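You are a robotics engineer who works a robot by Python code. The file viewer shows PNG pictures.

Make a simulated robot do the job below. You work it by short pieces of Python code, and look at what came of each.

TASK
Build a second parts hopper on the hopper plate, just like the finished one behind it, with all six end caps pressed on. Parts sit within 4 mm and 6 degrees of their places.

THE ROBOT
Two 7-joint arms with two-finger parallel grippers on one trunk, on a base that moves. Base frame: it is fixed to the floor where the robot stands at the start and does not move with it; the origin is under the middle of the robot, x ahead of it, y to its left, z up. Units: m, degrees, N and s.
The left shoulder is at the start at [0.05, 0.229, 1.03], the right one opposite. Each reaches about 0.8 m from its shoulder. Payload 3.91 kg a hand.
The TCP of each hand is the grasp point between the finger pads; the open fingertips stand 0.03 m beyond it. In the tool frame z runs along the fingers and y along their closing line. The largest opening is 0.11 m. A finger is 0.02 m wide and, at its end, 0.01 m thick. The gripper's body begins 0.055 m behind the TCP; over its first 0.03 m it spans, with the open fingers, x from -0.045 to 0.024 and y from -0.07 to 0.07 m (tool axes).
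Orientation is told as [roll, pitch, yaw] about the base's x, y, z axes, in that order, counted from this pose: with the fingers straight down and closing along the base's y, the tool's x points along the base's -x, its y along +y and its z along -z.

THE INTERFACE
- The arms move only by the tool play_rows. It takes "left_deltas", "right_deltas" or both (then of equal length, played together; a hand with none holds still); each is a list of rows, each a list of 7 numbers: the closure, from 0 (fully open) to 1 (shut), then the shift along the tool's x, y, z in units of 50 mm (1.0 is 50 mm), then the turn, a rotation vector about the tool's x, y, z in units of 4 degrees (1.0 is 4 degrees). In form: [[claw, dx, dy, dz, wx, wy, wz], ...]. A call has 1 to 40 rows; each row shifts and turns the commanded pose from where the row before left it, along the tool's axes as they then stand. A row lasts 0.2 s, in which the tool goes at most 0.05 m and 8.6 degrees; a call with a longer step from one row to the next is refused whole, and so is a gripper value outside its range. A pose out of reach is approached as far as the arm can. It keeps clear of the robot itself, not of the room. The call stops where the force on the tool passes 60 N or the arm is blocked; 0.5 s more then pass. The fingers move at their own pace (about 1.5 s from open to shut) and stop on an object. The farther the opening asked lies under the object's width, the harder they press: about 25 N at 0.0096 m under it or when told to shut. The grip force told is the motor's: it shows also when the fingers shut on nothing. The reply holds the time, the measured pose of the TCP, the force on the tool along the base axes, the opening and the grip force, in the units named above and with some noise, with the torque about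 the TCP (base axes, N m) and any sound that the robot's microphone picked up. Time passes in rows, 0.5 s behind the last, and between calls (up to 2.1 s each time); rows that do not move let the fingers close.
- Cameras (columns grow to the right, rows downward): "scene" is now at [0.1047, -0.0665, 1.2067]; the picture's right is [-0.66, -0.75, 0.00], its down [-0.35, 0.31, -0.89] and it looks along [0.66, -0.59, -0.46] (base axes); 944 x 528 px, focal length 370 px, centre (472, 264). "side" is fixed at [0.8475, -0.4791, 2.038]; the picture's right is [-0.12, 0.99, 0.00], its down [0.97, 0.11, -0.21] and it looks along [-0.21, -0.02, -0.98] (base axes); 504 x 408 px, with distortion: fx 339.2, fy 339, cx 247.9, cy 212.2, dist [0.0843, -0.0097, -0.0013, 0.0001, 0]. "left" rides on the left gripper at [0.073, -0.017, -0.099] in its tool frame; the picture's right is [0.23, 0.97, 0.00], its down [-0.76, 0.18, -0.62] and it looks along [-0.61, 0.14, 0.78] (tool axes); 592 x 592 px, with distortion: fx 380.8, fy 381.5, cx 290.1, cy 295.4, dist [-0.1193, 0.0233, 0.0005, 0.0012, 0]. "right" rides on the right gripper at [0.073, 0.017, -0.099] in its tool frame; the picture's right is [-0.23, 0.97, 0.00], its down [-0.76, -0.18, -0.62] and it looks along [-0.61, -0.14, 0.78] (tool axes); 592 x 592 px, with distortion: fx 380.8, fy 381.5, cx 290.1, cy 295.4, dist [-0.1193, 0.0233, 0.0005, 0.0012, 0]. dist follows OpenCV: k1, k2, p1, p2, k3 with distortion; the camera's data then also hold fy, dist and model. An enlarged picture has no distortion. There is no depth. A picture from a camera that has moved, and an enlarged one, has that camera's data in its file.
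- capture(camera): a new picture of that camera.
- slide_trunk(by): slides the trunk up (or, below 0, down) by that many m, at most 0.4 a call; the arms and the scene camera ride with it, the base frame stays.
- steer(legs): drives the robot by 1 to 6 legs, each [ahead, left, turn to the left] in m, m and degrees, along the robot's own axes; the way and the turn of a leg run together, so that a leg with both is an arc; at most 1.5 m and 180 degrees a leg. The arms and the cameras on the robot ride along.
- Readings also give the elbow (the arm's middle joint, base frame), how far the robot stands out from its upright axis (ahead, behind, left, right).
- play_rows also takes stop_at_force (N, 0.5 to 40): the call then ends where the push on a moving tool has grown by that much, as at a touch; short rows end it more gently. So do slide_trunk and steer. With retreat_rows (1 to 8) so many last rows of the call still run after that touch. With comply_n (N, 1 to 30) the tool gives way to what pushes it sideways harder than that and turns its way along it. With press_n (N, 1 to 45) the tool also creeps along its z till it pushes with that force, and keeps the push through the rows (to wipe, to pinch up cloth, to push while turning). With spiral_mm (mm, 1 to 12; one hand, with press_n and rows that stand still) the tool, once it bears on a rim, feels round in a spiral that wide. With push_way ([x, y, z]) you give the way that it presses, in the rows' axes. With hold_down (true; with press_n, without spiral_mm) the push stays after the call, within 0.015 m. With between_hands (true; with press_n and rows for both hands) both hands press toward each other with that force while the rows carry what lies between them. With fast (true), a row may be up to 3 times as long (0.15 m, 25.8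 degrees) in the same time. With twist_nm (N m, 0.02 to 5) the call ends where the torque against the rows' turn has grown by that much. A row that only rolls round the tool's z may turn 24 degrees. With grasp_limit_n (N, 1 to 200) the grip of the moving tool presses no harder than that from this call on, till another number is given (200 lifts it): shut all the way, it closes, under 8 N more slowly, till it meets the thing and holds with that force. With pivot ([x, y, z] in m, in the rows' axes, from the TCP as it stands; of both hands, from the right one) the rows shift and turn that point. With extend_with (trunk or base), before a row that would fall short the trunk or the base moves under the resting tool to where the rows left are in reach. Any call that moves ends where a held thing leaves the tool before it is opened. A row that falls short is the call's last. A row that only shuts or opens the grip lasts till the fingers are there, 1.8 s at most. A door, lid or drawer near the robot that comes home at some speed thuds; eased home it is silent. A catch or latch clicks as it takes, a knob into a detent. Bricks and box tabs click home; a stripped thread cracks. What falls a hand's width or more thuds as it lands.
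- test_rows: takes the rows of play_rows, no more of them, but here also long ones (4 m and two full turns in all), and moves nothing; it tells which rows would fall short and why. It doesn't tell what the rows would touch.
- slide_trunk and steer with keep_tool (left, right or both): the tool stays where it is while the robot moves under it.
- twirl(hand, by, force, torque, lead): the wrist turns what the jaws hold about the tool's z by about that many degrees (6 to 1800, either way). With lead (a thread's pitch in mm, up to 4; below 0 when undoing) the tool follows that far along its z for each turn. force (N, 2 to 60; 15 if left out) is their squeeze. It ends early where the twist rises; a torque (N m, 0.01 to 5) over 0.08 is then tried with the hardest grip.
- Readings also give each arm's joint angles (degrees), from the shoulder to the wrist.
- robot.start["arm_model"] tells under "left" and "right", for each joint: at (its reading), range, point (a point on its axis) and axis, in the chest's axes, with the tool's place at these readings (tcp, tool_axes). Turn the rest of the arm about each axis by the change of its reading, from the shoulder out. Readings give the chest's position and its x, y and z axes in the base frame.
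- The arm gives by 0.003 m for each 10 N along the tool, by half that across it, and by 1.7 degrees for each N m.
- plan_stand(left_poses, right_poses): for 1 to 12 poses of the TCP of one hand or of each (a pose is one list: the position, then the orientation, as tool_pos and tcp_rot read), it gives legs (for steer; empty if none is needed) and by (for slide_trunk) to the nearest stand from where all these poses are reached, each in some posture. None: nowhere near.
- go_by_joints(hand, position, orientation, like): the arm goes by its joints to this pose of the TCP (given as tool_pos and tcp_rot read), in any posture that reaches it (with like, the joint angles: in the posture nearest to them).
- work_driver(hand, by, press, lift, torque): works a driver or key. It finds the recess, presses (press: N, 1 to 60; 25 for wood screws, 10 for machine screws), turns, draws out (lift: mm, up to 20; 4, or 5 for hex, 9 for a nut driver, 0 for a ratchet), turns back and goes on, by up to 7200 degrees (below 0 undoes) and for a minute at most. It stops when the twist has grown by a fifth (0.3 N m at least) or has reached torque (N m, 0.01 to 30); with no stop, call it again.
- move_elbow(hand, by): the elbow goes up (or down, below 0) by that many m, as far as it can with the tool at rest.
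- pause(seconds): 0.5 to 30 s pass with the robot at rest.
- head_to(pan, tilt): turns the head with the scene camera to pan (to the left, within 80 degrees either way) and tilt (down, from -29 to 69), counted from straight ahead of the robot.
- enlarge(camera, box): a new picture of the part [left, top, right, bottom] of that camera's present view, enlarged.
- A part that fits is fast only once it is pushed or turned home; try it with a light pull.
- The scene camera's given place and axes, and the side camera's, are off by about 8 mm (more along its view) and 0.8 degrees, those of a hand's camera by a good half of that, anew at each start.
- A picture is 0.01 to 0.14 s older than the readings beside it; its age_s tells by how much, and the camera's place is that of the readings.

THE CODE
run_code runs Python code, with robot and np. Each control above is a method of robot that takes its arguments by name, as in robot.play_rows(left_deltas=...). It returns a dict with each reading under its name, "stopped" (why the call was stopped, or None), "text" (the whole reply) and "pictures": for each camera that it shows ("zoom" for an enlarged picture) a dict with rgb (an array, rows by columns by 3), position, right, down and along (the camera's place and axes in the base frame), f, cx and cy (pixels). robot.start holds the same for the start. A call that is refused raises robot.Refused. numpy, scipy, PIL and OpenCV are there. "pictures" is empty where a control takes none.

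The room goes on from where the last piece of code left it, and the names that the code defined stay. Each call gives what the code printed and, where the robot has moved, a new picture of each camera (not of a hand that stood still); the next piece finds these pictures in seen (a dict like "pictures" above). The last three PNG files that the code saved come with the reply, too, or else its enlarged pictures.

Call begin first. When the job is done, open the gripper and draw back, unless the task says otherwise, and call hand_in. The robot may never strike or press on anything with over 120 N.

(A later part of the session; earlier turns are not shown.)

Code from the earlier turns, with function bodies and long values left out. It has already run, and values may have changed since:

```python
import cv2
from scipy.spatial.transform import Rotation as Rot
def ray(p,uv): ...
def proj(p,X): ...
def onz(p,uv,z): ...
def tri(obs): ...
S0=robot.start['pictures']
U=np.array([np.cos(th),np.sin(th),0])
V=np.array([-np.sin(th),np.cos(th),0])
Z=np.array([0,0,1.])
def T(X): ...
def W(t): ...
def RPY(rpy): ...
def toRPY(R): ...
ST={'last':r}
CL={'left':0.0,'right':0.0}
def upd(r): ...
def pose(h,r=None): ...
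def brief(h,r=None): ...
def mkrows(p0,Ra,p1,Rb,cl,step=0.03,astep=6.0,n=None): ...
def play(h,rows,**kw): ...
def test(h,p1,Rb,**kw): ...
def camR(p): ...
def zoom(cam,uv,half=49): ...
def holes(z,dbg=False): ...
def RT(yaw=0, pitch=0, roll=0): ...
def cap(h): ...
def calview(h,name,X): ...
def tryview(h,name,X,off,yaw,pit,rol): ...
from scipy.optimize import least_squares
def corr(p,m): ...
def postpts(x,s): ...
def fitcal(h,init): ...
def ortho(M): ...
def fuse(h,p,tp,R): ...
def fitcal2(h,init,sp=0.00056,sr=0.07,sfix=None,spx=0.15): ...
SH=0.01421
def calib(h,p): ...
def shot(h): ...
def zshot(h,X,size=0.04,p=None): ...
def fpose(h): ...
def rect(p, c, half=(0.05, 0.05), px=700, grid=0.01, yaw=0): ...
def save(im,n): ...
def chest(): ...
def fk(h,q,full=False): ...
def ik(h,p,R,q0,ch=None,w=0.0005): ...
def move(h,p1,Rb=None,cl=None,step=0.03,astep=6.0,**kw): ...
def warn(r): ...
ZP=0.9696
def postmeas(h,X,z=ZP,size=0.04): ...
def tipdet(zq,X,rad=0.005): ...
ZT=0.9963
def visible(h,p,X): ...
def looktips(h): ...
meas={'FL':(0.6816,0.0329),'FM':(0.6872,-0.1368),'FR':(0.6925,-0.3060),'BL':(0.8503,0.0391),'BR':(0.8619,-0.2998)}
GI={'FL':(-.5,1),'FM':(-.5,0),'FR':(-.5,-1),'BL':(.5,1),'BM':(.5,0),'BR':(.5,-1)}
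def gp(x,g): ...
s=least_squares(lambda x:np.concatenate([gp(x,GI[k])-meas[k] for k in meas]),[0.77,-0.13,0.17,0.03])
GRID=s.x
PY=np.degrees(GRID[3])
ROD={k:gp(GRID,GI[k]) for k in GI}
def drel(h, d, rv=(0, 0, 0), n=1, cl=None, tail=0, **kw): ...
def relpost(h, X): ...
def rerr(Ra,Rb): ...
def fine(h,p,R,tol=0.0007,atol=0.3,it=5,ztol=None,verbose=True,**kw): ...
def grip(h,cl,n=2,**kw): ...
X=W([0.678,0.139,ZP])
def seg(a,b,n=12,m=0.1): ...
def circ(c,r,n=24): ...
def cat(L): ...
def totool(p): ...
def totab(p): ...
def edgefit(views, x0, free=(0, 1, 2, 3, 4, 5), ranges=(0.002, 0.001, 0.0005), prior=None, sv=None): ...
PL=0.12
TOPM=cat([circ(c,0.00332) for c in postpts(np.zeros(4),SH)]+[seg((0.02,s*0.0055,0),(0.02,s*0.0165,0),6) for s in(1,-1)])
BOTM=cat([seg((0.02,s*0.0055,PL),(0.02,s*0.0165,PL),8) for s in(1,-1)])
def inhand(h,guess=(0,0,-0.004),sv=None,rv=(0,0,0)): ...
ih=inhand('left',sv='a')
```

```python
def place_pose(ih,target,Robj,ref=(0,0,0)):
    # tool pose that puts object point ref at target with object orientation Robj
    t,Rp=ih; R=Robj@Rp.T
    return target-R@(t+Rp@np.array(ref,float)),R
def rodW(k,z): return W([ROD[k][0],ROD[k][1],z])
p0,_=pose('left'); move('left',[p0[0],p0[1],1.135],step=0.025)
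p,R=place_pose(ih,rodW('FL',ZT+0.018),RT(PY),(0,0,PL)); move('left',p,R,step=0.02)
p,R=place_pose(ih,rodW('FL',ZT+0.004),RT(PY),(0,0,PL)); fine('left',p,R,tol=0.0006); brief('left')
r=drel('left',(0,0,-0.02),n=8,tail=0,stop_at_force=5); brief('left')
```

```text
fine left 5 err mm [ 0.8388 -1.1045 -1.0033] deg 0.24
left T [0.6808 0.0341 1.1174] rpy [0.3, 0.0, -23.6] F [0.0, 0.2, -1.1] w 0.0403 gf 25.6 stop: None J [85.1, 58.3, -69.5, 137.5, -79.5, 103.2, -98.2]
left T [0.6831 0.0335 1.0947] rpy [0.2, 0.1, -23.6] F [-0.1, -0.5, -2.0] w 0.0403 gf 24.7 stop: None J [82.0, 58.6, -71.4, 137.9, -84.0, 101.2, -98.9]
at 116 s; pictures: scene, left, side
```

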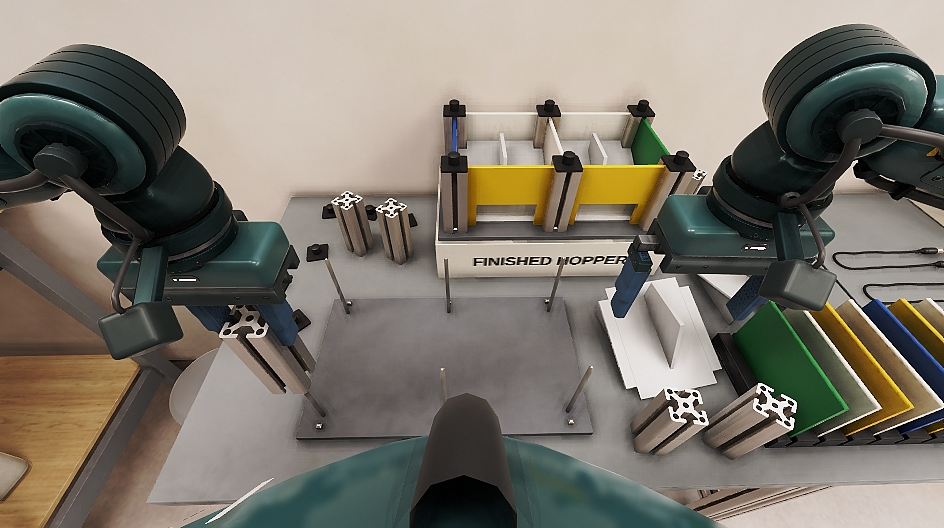

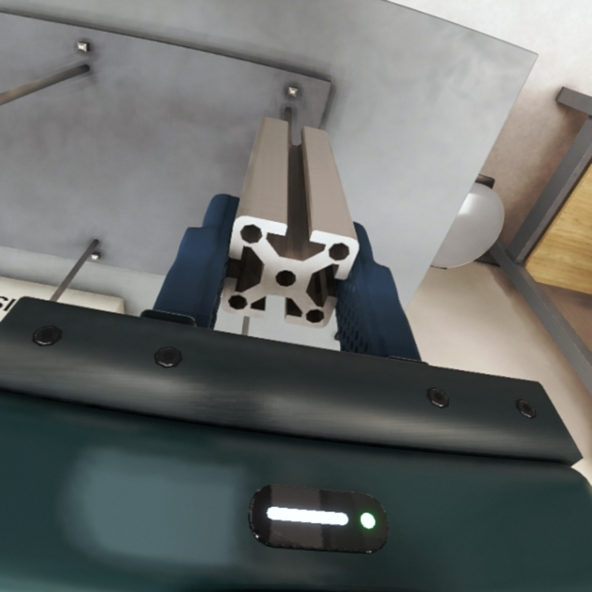

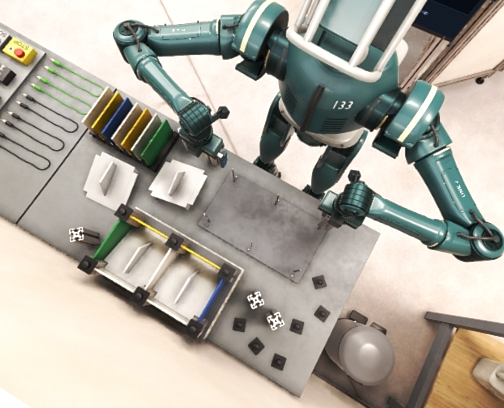

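```python
ZPL=0.860
def down_to(h,p,R,F=8,step=0.005):
    tm,Rm=fpose(h)
    r=play(h,mkrows(tm,Rm,p,R,CL[h],step=step),stop_at_force=F); warn(r); 
    tm,Rm=fpose(h); print('at',T(tm),'err',T(p-tm)*1000,'F',T(r[h+'_contact_force']),'M',T(r[h+'_wrist_torque']),r['stopped'])
    return r
for zb in [0.94,0.90,0.873,0.8585]:
    p,R=place_pose(ih,rodW('FL',zb),RT(PY),(0,0,PL)); r=down_to('left',p,R,step=0.005 if zb>0.87 else 0.002)
    if r['stopped']: break
```

```text
at [0.6806 0.0331 1.0569] err [ 1.0294 -0.2901 -0.9193] F [ 2.1454 -0.0846 -2.    ] M [ 0.0826 -0.1268  0.02  ] None
at [0.6817 0.0326 1.0165] err [-0.0803  0.2369 -0.5571] F [ 1.8565  1.2179 -1.5   ] M [ 0.05   -0.1977 -0.01  ] None
at [0.6809 0.033  0.9893] err [ 0.7768 -0.1306 -0.3347] F [ 2.5703  1.1152 -0.8   ] M [ 0.0224 -0.0004  0.03  ] None
  >> stopped in row 8 (left hand): the force on the tool changed by as much as was asked; the commanded pose now lies on the row's line, as far along as the tool got
at [0.6815 0.0336 0.9782] err [ 0.1168 -0.7427 -3.8086] F [-0.1556  1.2553 -1.6   ] M [ 0.0043 -0.009   0.    ] stopped in row 8 (left hand): the force on the tool changed by as much as was asked; the commanded pose now lies on the row's line, as far along as the tool got
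at 124 s; pictures: scene, left, side
```

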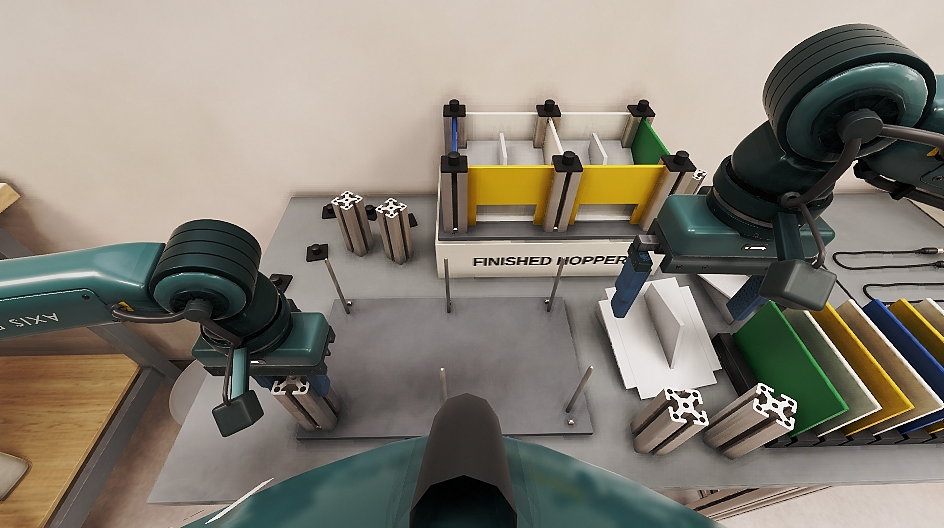

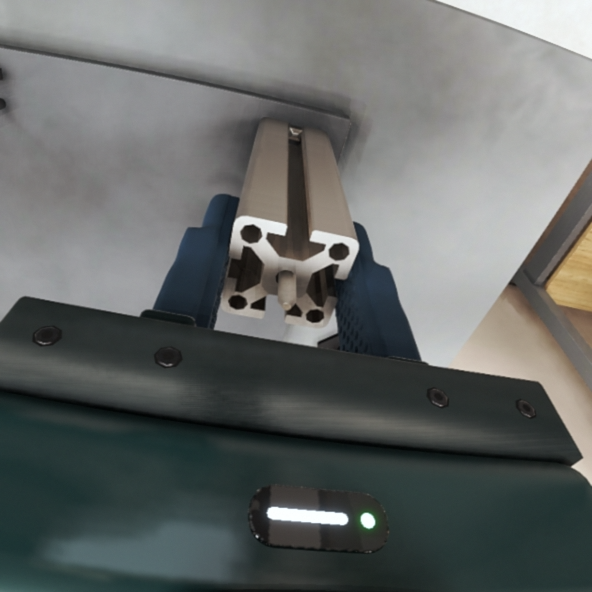

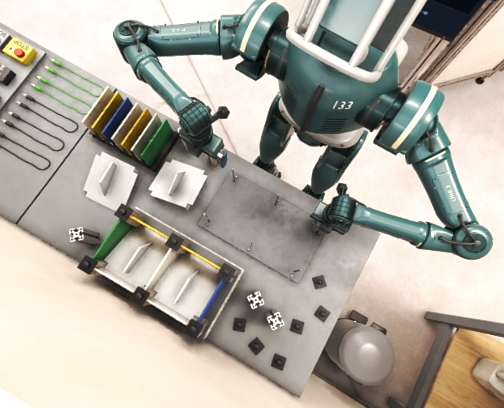

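```python
grip('left',0.4); drel('left',(0,0,0.075),n=4); brief('left')
def topfit(h,t,yaw,sv=None,ranges=(0.003,0.0015,0.0007,0.0003),free=(0,1,2,5),centre=False):
    z1=totab(zshot(h,W(t),0.035))
    M=cat([circ(c,0.00332) for c in postpts(np.zeros(4),SH)[(0 if centre else 1):]])
    x,e,fr=edgefit([(z1,M)],np.r_[t,0,0,np.radians(yaw)],free=free,ranges=ranges,sv=sv)
    print('top',x[:3],'deg',np.degrees(x[3:]),round(e,2),round(fr,2)); return x
x=topfit('left',[*ROD['FL'],0.98],PY,sv='a')
zq=zshot('left',rodW('FL',0.865)-0.02*U,0.03); save(zq['rgb'],'b')
```

```text
left T [0.6818 0.0321 1.0532] rpy [0.1, 0.3, -23.8] F [0.4, -0.2, 0.5] w 0.0656 gf 0.2 stop: None J [74.9, 59.2, -74.0, 138.5, -92.6, 97.8, -100.2]
top [0.681  0.0334 0.9814] deg [0.     0.     1.6889] 0.16 0.67
at 126 s; pictures: scene, left, side, a.png, b.png
```

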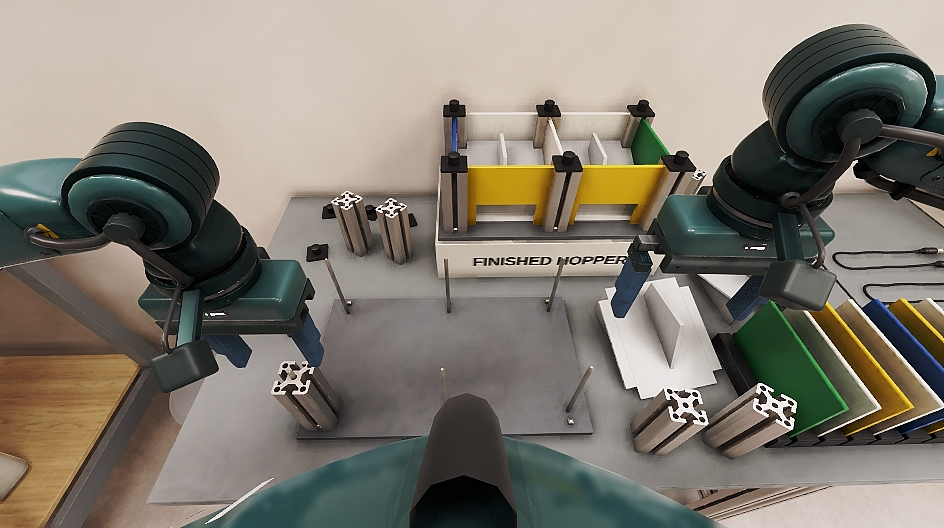

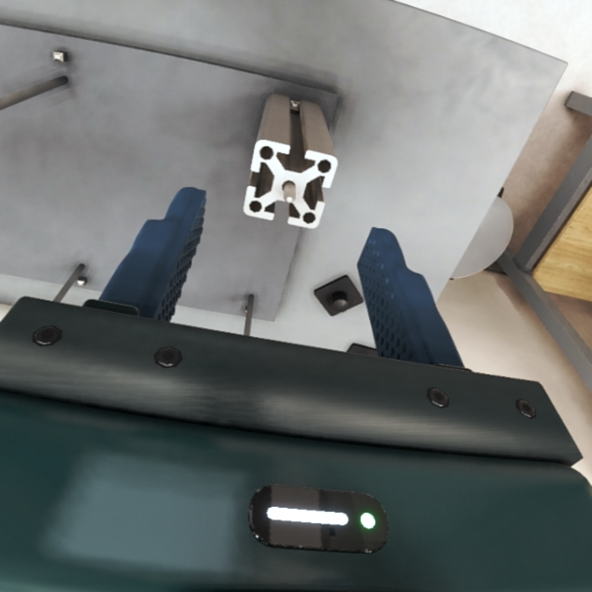

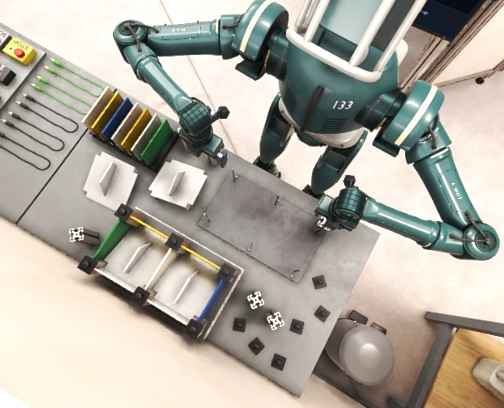

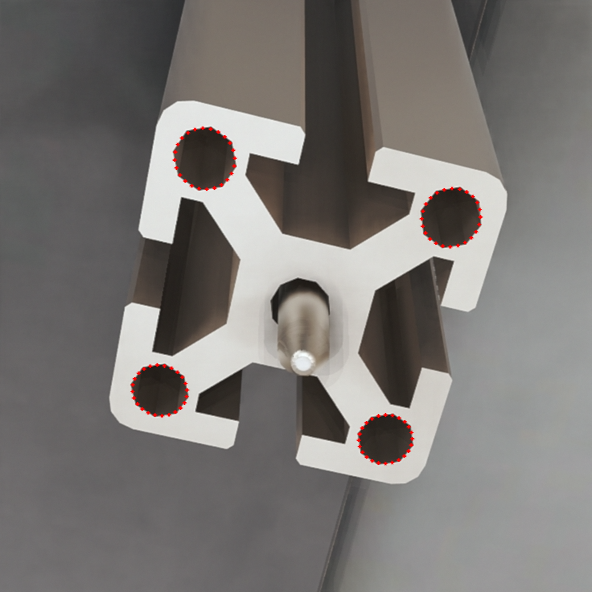

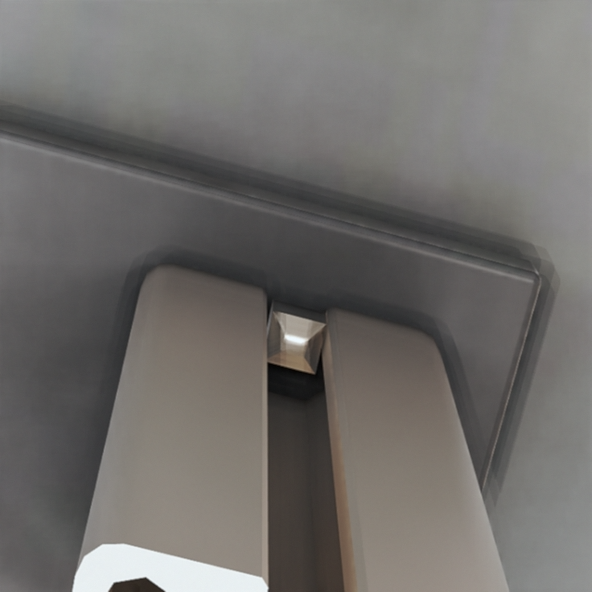

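```python
def fine(h,p,R,tol=0.0007,atol=0.3,it=5,ztol=None,verbose=True,gain=0.8,**kw):
    log=[]
    for i in range(it+1):
        tm,Rm=fpose(h); e=p-tm; a=rerr(Rm,R); log.append(np.round(T(e)*1000,1).tolist())
        if (np.hypot(e[0],e[1])<tol and abs(e[2])<(ztol or 0.0015) and a<atol) or i==it: break
        g=gain if np.linalg.norm(e)<0.003 else 1.0
        r=play(h,mkrows(tm,Rm,tm+g*e,R if a>0.15 else Rm,CL[h],step=0.02),**kw); warn(r)
        if r['stopped']: break
    if verbose: print('fine',h,log,'deg',round(a,2))
    return tm,Rm
def pick_post(h,t,yaw):
    X=W([t[0],t[1],ZP])
    move(h,X+[0,0,0.075],RT(yaw),cl=0.38)
    m=postmeas(h,X); print(m)
    X=W(m[0]); a=m[1]+90*np.round((yaw-m[1])/90)
    fine(h,X+[0,0,0.04],RT(a),tol=0.001)
    r=move(h,X+[0,0,-0.004],RT(a),step=0.01,stop_at_force=8)
    assert not r['stopped']
    fine(h,X+[0,0,-0.004],RT(a),tol=0.001)
    grip(h,1.0);brief(h)
    drel(h,(0,0,0.03),n=4)
    return inhand(h,sv='a')
def start_post(h,ih,k,yaw=None):
    yaw=PY if yaw is None else yaw
    p,R=place_pose(ih,rodW(k,ZT+0.02),RT(yaw),(0,0,PL))
    p0,_=pose(h); move(h,[p0[0],p0[1],max(p0[2],p[2])],step=0.025)
    move(h,p,R,step=0.025)
    p,R=place_pose(ih,rodW(k,ZT+0.004),RT(yaw),(0,0,PL)); fine(h,p,R,tol=0.0007); brief(h)
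    p,R=place_pose(ih,rodW(k,ZT-0.016),RT(yaw),(0,0,PL))
    return down_to(h,p,R,F=5,step=0.0025)
def finish_post(h,ih,k,yaw=None):
    yaw=PY if yaw is None else yaw
    for zb in [0.94,0.90,0.875,0.8585]:
        p,R=place_pose(ih,rodW(k,zb),RT(yaw),(0,0,PL)); r=down_to(h,p,R,step=0.005 if zb>0.87 else 0.002)
        if r['stopped']: break
    tm,Rm=fpose(h); zb=(tm+Rm@(ih[0]+ih[1]@[0,0,PL]))[2]; print('bottom z',zb)
    return zb
move('left',W([0.74,0.16,1.10]),RT(0))
ih=pick_post('right',(0.6614,-0.4124),-6.4)
r=start_post('right',ih,'FR')
```

```text
(array([ 0.6612, -0.4122,  0.9696]), np.float64(-6.4059890050629695), np.float64(0.01426798589051696))
fine right [[1.3, 1.8, -34.4], [-0.8, -0.2, 2.0], [-0.8, -0.6, -0.6], [-0.7, 0.8, -0.5], [-0.9, -1.3, -0.7], [0.1, 0.9, 0.4]] deg 0.41
fine right [[-0.6, -1.4, 1.0], [-0.2, -0.4, -0.6], [0.4, 0.4, -1.4], [1.7, -1.2, -1.0], [-1.9, 0.7, 1.6], [-0.6, -0.7, 0.4]] deg 0.19
right T [ 0.6619 -0.4116  0.9663] rpy [-0.1, -0.1, -31.9] F [0.3, -0.2, 0.1] w 0.04 gf 25.5 stop: None J [63.0, 71.5, -83.7, 140.1, -110.4, 84.2, -104.5]
top only [-0.3794  0.1287 -4.2192] [ 0.1626  0.0401 -0.0021] 0.17264176742584256 0.7196969696969697
post in tool mm [-0.3737  0.1289 -4.2264] deg [0.1663 0.0414 0.0048] res 0.17 0.75 bottom [ -0.2871  -0.2194 115.7731]
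fine right [[1.4, -3.4, -15.3], [1.1, 1.1, 0.2], [-0.9, -0.4, -1.4], [-0.5, 0.1, 1.3]] deg 0.15
right T [ 0.6927 -0.3067  1.1152] rpy [0.3, -0.1, -23.5] F [0.2, -0.5, -2.3] w 0.04 gf 25.1 stop: None J [89.3, 45.2, -76.5, 132.8, -81.6, 99.6, -93.8]
at [ 0.6925 -0.3055  1.0973] err [-0.1178 -0.4047 -1.2736] F [-0.7013  0.7734 -1.8   ] M [0.1616 0.0328 0.02  ] None
at 146 s; pictures: scene, right, left, side, a.png
```

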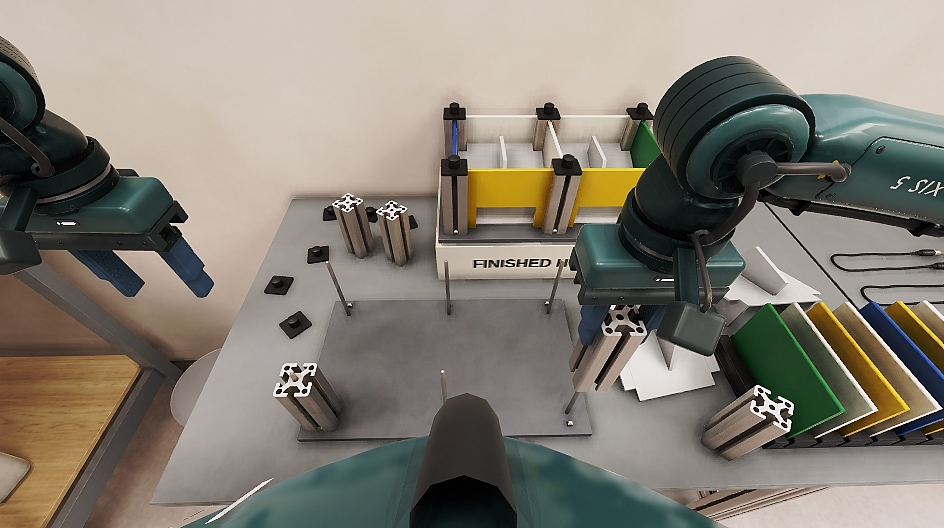

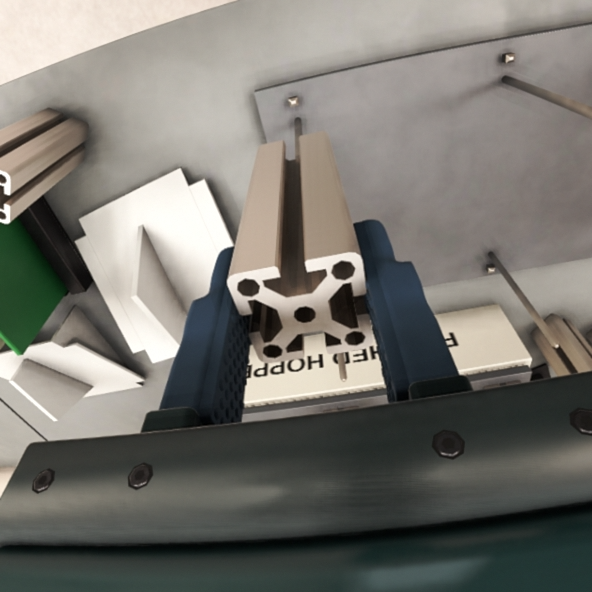

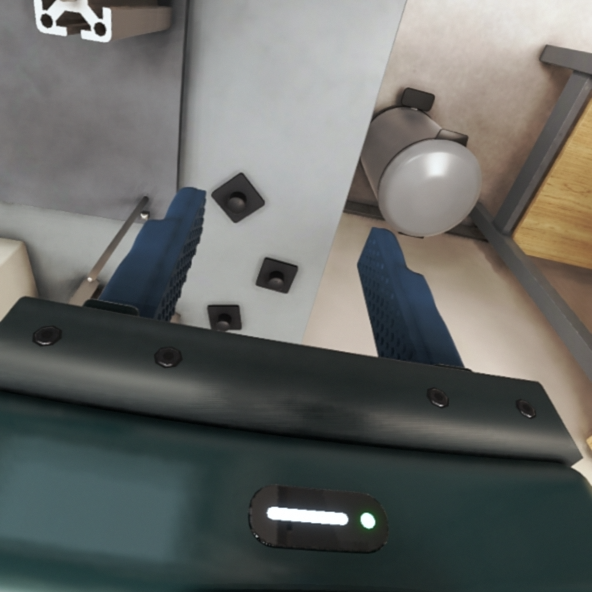

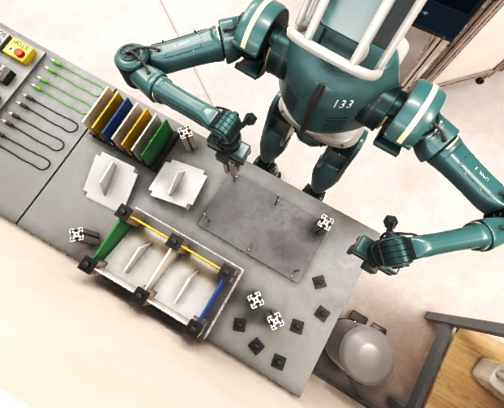

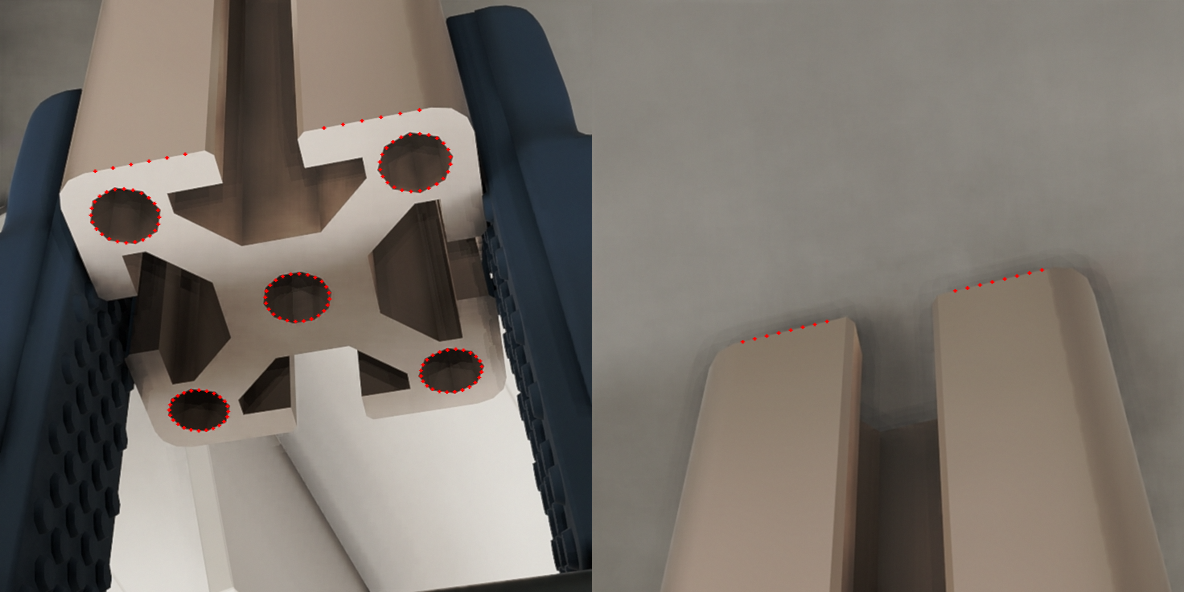

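```python
def release_post(h,k):
    grip(h,0.42); drel(h,(0,0,0.08),n=4)
    return topfit(h,[*ROD[k],0.981],PY,sv='b')
zb=finish_post('right',ih,'FR')
if zb<0.8635:
    release_post('right','FR')
    move('right',W([0.66,-0.51,1.06]),RT(-30)); brief('right')
    print(postmeas('right',W([0.66,-0.51,ZP])))
```

```text
at [ 0.6925 -0.3062  1.0556] err [-0.1548  0.2879  0.1391] F [ 0.2319  0.443  -1.    ] M [0.1083 0.0517 0.01  ] None
at [ 0.6926 -0.3065  1.0156] err [-0.2024  0.6314  0.1624] F [-0.1945  1.5691 -0.4   ] M [0.0585 0.0168 0.01  ] None
at [ 0.6928 -0.3065  0.9896] err [-0.4388  0.6141  1.1909] F [ 0.6775  2.7606 -1.7   ] M [-0.031   0.0185 -0.03  ] None
at [ 0.6919 -0.3054  0.9771] err [ 0.4401 -0.5043 -2.8591] F [-1.0484 -1.054   3.    ] M [-0.2695 -0.0621 -0.02  ] None
bottom z 0.8613587698819507
top [ 0.6927 -0.3057  0.9815] deg [0.    0.    1.866] 0.15 0.72
right T [ 0.6612 -0.5105  1.0595] rpy [0.1, -0.1, -55.2] F [0.7, -0.7, -0.8] w 0.064 gf 0.1 stop: None J [77.2, 93.6, -77.4, 137.8, -89.6, 89.2, -105.9]
(array([ 0.664 , -0.5146,  0.9696]), np.float64(-35.966021059536764), np.float64(0.014197017070997006))
at 158 s; pictures: scene, right, side, b.png
```

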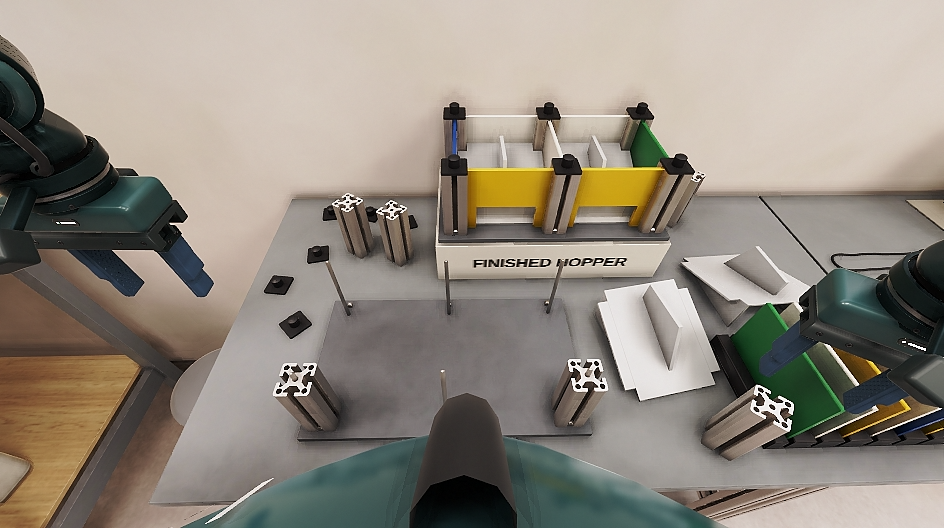

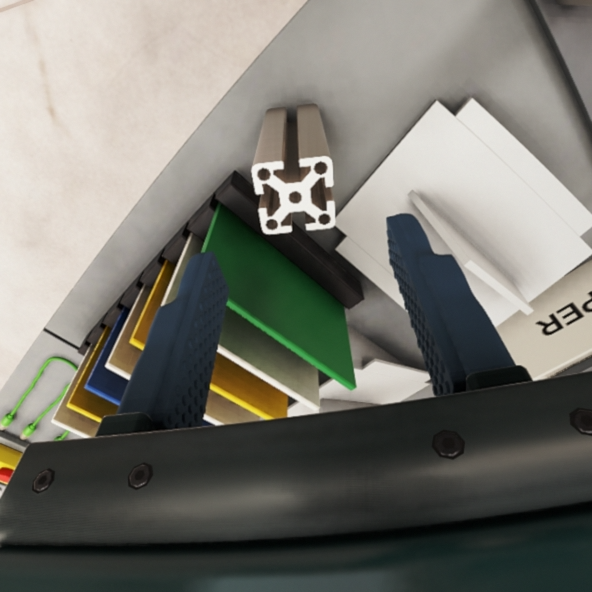

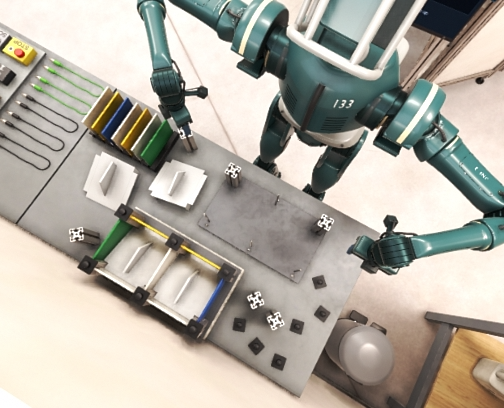

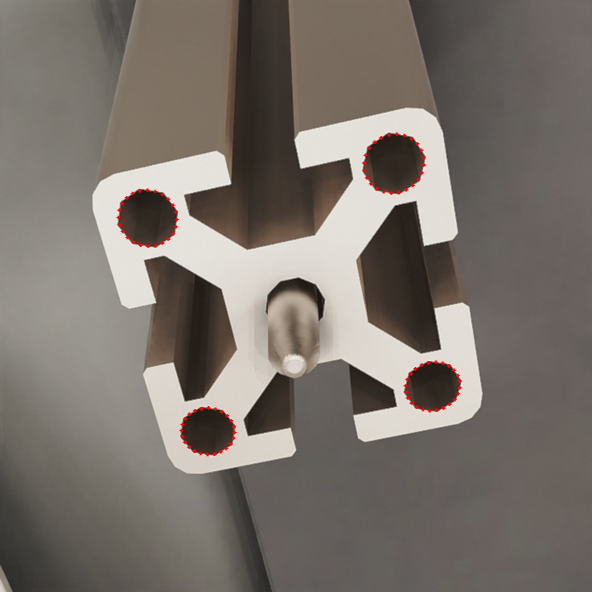

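```python
ih=pick_post('right',(0.664,-0.5146),-36)
p,R=place_pose(ih,rodW('FM',ZT+0.02),RT(PY),(0,0,PL)); print(test('right',p,R)['text'])
r=start_post('right',ih,'FM')
if not r['stopped']:
    zb=finish_post('right',ih,'FM')
    if zb<0.864: release_post('right','FM')
```

```text
(array([ 0.663 , -0.5143,  0.9696]), np.float64(-36.0116837832792), np.float64(0.014207538517047088))
fine right [[-2.3, -0.4, -33.2], [-0.7, -0.7, -0.1]] deg 0.1
fine right [[3.0, 0.9, -1.2], [-0.4, 0.3, 0.5]] deg 0.21
right T [ 0.6632 -0.5146  0.9656] rpy [-0.1, 0.2, -61.5] F [0.0, 1.1, 0.7] w 0.04 gf 24.9 stop: None J [64.9, 90.6, -87.1, 133.7, -105.5, 74.0, -98.7]
top only [ 0.205   0.0655 -4.8079] [-0.1324 -0.1096  0.0186] 0.23554947048657024 0.7196969696969697
post in tool mm [ 0.2237  0.0678 -4.8326] deg [-0.1544 -0.0911  0.0105] res 0.2 0.76 bottom [  0.0328   0.3912 115.1668]
every row is in reach
fine right [[-0.2, -0.5, -16.7], [-0.7, 0.1, 1.1], [1.0, -0.1, -0.0], [-0.6, -0.3, 0.7]] deg 0.11
right T [ 0.6882 -0.1369  1.1161] rpy [-0.1, 0.1, -23.6] F [0.2, -0.3, -1.2] w 0.04 gf 25.1 stop: None J [92.7, 9.9, -81.5, 113.3, -83.9, 97.2, -77.9]
at [ 0.6871 -0.1353  1.0967] err [ 0.0861 -1.2101 -1.2267] F [ 0.418  -1.5733 -2.8   ] M [-0.0898 -0.0207  0.01  ] None
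at [ 0.6878 -0.137   1.0549] err [-0.5766  0.5371  0.2337] F [ 0.5763 -0.2791 -2.2   ] M [ 0.0043 -0.009   0.01  ] None
at [ 0.6871 -0.1354  1.0142] err [ 0.0584 -1.1325  0.9351] F [ 2.4426 -0.94   -2.2   ] M [-0.0085 -0.2145 -0.02  ] None
at [ 0.6874 -0.1363  0.9901] err [-0.1733 -0.1961  0.0416] F [-0.0042 -0.2236 -1.6   ] M [-0.0004 -0.0224 -0.03  ] None
at [ 0.6873 -0.1361  0.9767] err [-0.0806 -0.431  -3.0255] F [3.4993 0.5612 4.6   ] M [ 0.1329 -0.0696 -0.05  ] None
bottom z 0.8615277311677587
top [ 0.687  -0.137   0.9811] deg [0.    0.    1.786] 0.18 0.69
at 184 s; pictures: scene, right, side, a.png, b.png
```

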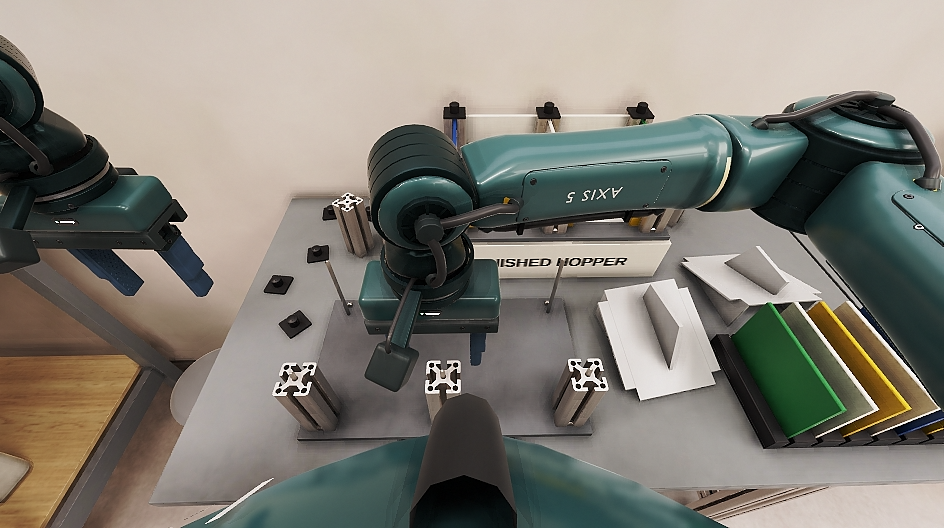

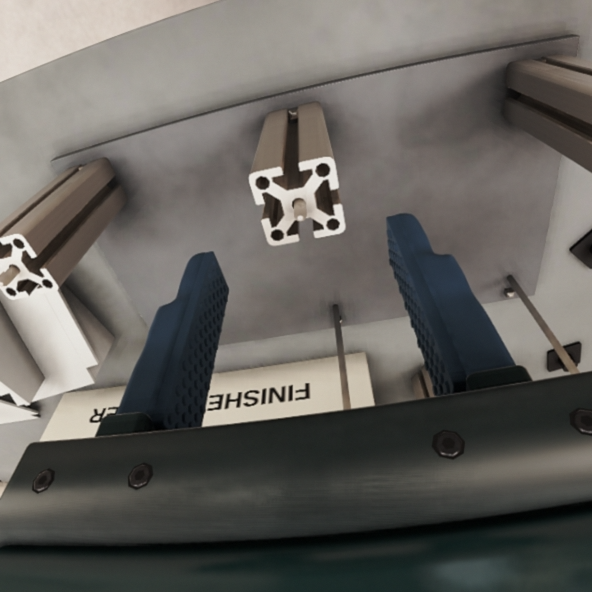

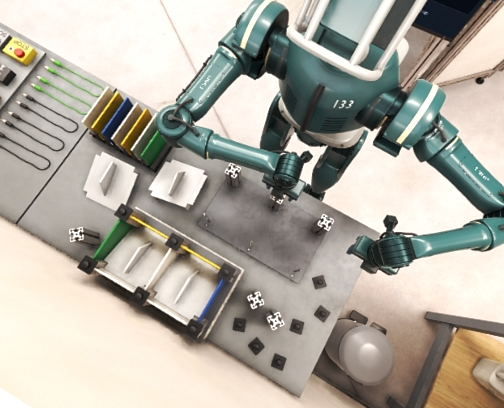

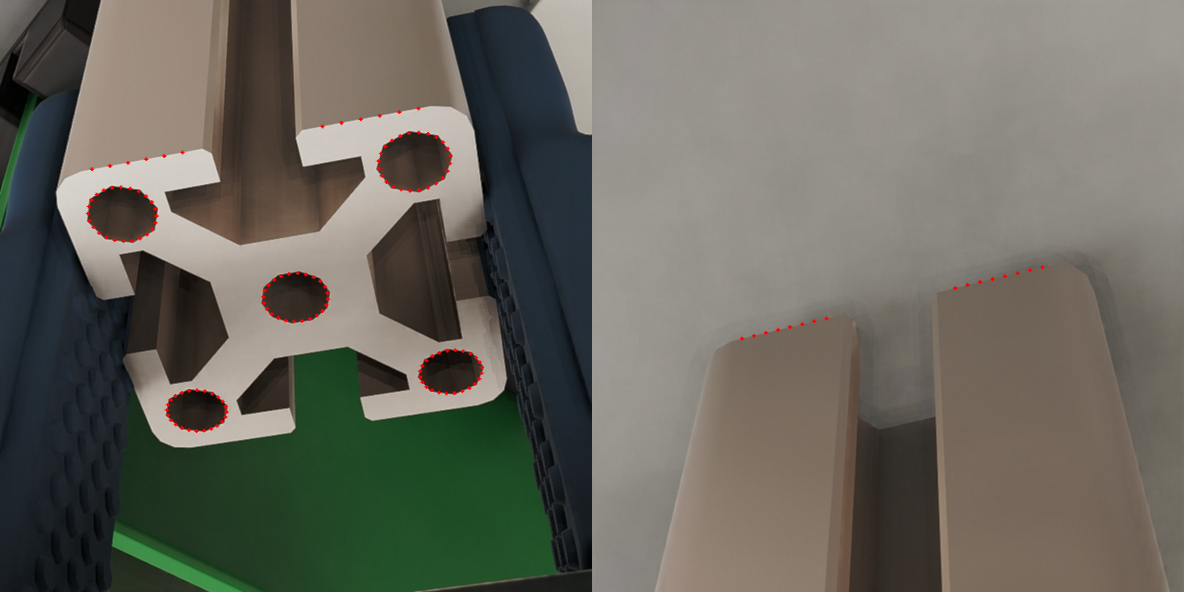

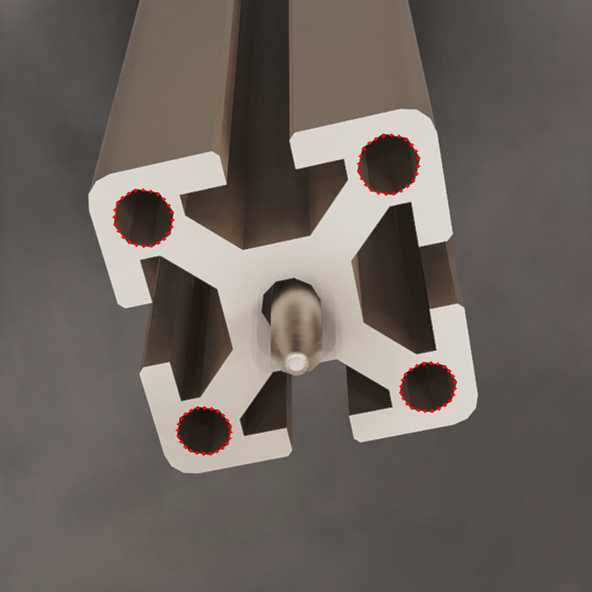

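```python
move('right',W([0.72,-0.42,1.10]),RT(0))
print(test('left',W([0.95,0.05,1.08]),RT(0))['text'])
move('left',W([0.95,0.05,1.08]),RT(0)); brief('left')
print(postmeas('left',W([0.994,-0.028,ZP])),postmeas('left',W([1.012,0.056,ZP])))
pl=shot('left'); save(rect(pl,[1.0,0.05,0.855],(0.2,0.2),grid=0.05),'a')
zq=robot.enlarge(camera='side',box=[240,100,400,230])['pictures']['zoom']; save(zq['rgb'],'b')
```

```text
every row is in reach
left T [0.9497 0.0527 1.0795] rpy [0.3, 0.1, -25.7] F [0.2, -0.3, 0.6] w 0.0656 gf 0.1 stop: None J [82.4, 32.7, -73.2, 71.6, -100.4, 100.1, -143.3]
None (array([1.0178, 0.0561, 0.9696]), np.float64(-32.23808927183638), np.float64(0.014253187799935287))
at 188 s; pictures: scene, right, left, side, a.png, b.png
```

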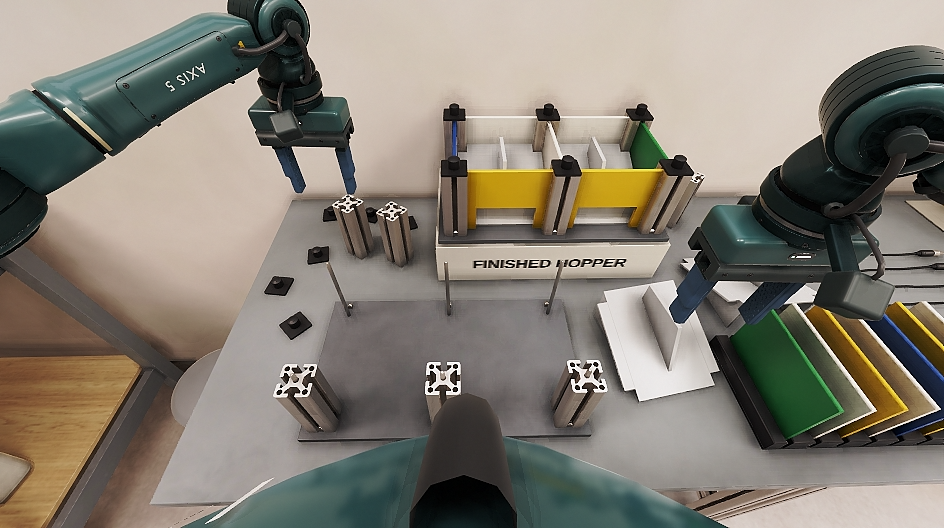

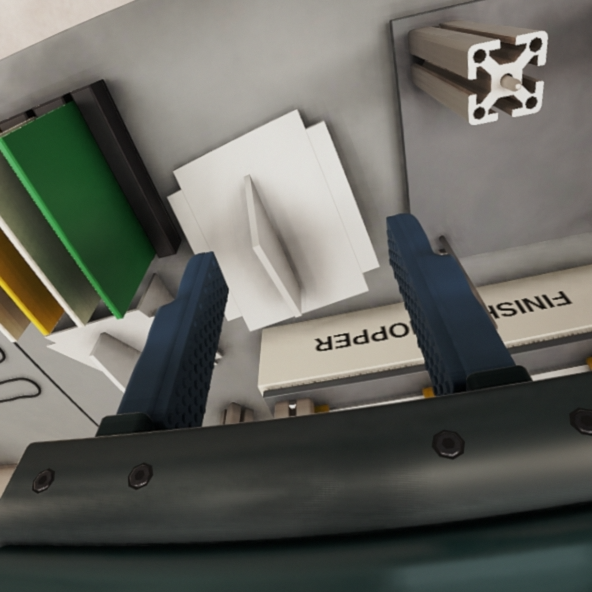

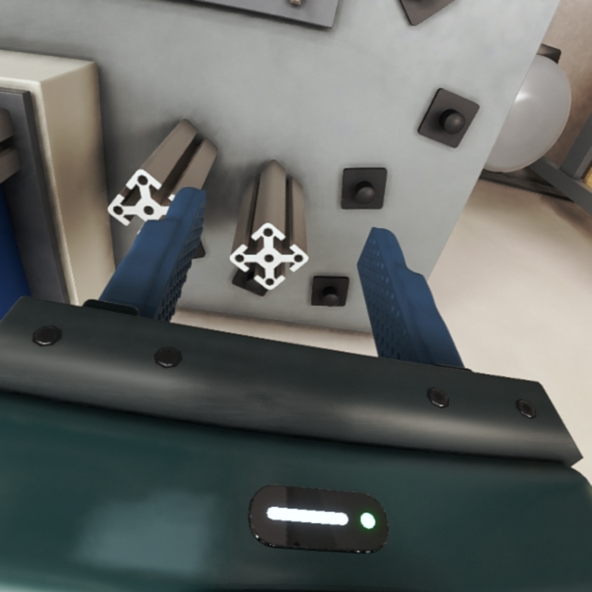

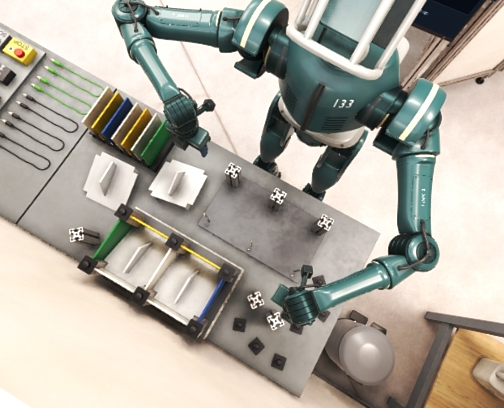

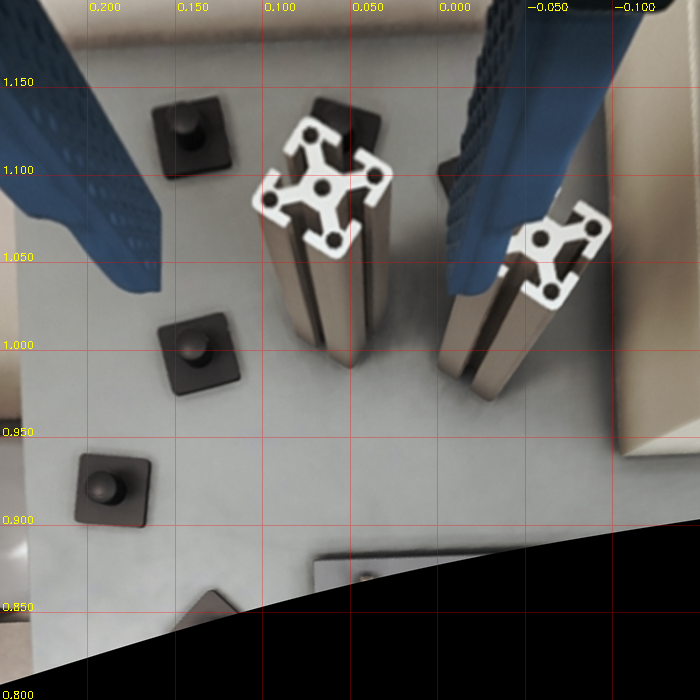

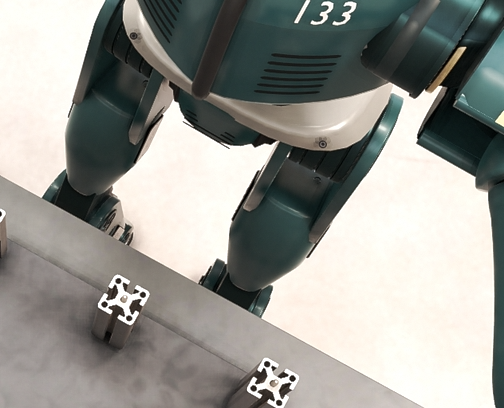

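```python
print('leg FL foot',T(onz(S0['left'],(260,122),0)),'leg FR foot',T(onz(S0['right'],(80,100),0)),T(onz(S0['right'],(58,95),0)))
zq=robot.enlarge(camera='side',box=[240,100,400,230])['pictures']['zoom']
for n,uv,z in [('pelvis',(215,147),0.85),('edge',(185,272),0.85),('knee',(255,290),0.5),('knee',(95,192),0.5),('chest',(203,95),1.25)]: print(n,T(onz(zq,uv,z)))
print('B1',T(onz(pl,(148,210),ZP)))
def ikT(h,t,R,base,zc=1.25,q0=None,hd=0):
    q0=np.array(ST['last'][h+'_joint angles']) if q0 is None else q0
    q,e=ik(h,W(t),R,q0,ch=(W([base[0],base[1],zc]),Rot.from_euler('z',-25.5+hd,degrees=True).as_matrix()))
    return np.round(q),round(e,1)
for base in [(0.381,-0.166),(0.43,-0.1),(0.43,-0.05)]:
    print(base)
    for t,y in [((1.018,0.056,0.966),-32),((1.018,0.056,1.13),-32),((1.0,-0.028,0.966),-30),((1.0,-0.028,1.13),-30),((0.85,0.039,1.13),2),((0.856,-0.131,1.13),2),((0.856,-0.131,0.98),2)]:
        print('  ',t,y,ikT('left',t,RT(y),base))
```

```text
leg FL foot [0.6288 0.1824 0.    ] leg FR foot [ 0.6808 -0.8234  0.    ] [ 0.6766 -0.8916  0.    ]
pelvis [ 0.4253 -0.1488  0.85  ]
edge [ 0.5768 -0.1012  0.85  ]
knee [ 0.4293 -0.0091  0.5   ]
knee [ 0.4242 -0.2902  0.5   ]
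chest [ 0.5761 -0.1515  1.25  ]
B1 [ 0.9986 -0.0261  0.9696]
(0.381, -0.166)
   (1.018, 0.056, 0.966) -32 (array([  87.,   24., -106.,   57.,  -90.,   71., -171.]), np.float64(36.6))
   (1.018, 0.056, 1.13) -32 (array([  98.,   27.,  -92.,   59.,  -90.,   90., -171.]), np.float64(39.5))
   (1.0, -0.028, 0.966) -30 (array([  84.,   15.,  -99.,   51.,  -90.,   77., -171.]), np.float64(13.8))
   (1.0, -0.028, 1.13) -30 (array([  96.,   16.,  -87.,   52.,  -90.,   95., -171.]), np.float64(13.6))
   (0.85, 0.039, 1.13) 2 (array([  84.,   43.,  -69.,   99.,  -92.,  107., -123.]), np.float64(0.0))
   (0.856, -0.131, 1.13) 2 (array([  86.,   16.,  -72.,   86.,  -95.,  106., -109.]), np.float64(0.0))
   (0.856, -0.131, 0.98) 2 (array([  71.,   17.,  -79.,   86., -109.,   94., -112.]), np.float64(0.0))
(0.43, -0.1)
   (1.018, 0.056, 0.966) -32 (array([  85.,   22.,  -99.,   61.,  -90.,   77., -171.]), np.float64(5.4))
   (1.018, 0.056, 1.13) -32 (array([  95.,   23.,  -85.,   62.,  -90.,   98., -171.]), np.float64(4.9))
   (1.0, -0.028, 0.966) -30 (array([  75.,   12.,  -80.,   59., -106.,   88., -164.]), np.float64(0.0))
   (1.0, -0.028, 1.13) -30 (array([  90.,   12.,  -74.,   60.,  -98.,  103., -163.]), np.float64(0.0))
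   (0.85, 0.039, 1.13) 2 (array([  85.,   38.,  -70.,  109.,  -89.,  107., -107.]), np.float64(0.0))
   (0.856, -0.131, 1.13) 2 (array([ 86.,   7., -73.,  89., -94., 106., -97.]), np.float64(0.0))
   (0.856, -0.131, 0.98) 2 (array([  70.,    9.,  -80.,   89., -110.,   96., -101.]), np.float64(0.0))
(0.43, -0.05)
   (1.018, 0.056, 0.966) -32 (array([  80.,   14.,  -89.,   55.,  -97.,   83., -171.]), np.float64(0.0))
   (1.018, 0.056, 1.13) -32 (array([  90.,   14.,  -74.,   57.,  -99.,  103., -171.]), np.float64(0.0))
   (1.0, -0.028, 0.966) -30 (array([  76.,    3.,  -81.,   51., -106.,   87., -163.]), np.float64(0.0))
   (1.0, -0.028, 1.13) -30 (array([  90.,    3.,  -75.,   53.,  -99.,  103., -162.]), np.float64(0.0))
   (0.85, 0.039, 1.13) 2 (array([  85.,   29.,  -71.,  105.,  -90.,  107., -102.]), np.float64(0.0))
   (0.856, -0.131, 1.13) 2 (array([ 87.,  -2., -74.,  80., -96., 106., -97.]), np.float64(0.0))
   (0.856, -0.131, 0.98) 2 (array([  71.,   -0.,  -81.,   80., -111.,   95., -100.]), np.float64(0.0))
at 188 s; pictures: 410_zoom.png
```

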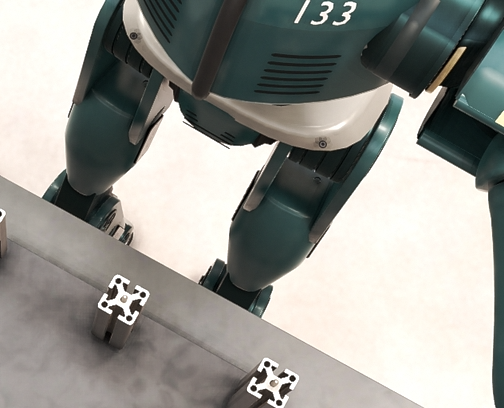

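```python
def base_to(u,v,**kw):
    c=T(ST['last']['chest position']); r=upd(robot.steer(legs=[[float(u-c[0]),float(v-c[1]),0]],**kw)); warn(r); print('base',T(r['chest position']),r['robot x, y, heading'])
base_to(0.44,-0.085)
ih=pick_post('left',(1.0178,0.0561),57.8)
```

```text
base [ 0.4434 -0.0816  1.252 ] [0.3612, -0.2651, -25.6]
(array([1.0176, 0.0554, 0.9696]), np.float64(-32.23212162098308), np.float64(0.01424581416338733))
fine left [[-0.3, 2.7, -37.1], [1.0, -1.5, 1.3], [-0.1, -1.1, 0.1], [-0.8, 1.5, 0.5], [-0.3, 0.7, -0.6]] deg 0.09
fine left [[0.6, -0.6, 0.0], [0.2, -1.3, 1.1], [0.0, 0.5, -0.3]] deg 0.13
left T [1.0178 0.0549 0.9659] rpy [0.1, -0.1, 32.3] F [0.0, -0.1, 0.4] w 0.0399 gf 25.0 stop: None J [72.6, 19.8, -76.1, 61.8, -108.2, 89.1, -82.1]
top only [-0.0213  0.0406 -3.8842] [-0.1558  0.083  -0.0254] 0.17911369693766796 0.7424242424242424
post in tool mm [-0.0256  0.0407 -3.8794] deg [-0.1613  0.0995 -0.0174] res 0.17 0.74 bottom [  0.1829   0.3785 116.12  ]
at 200 s; pictures: scene, right, left, side, a.png
```

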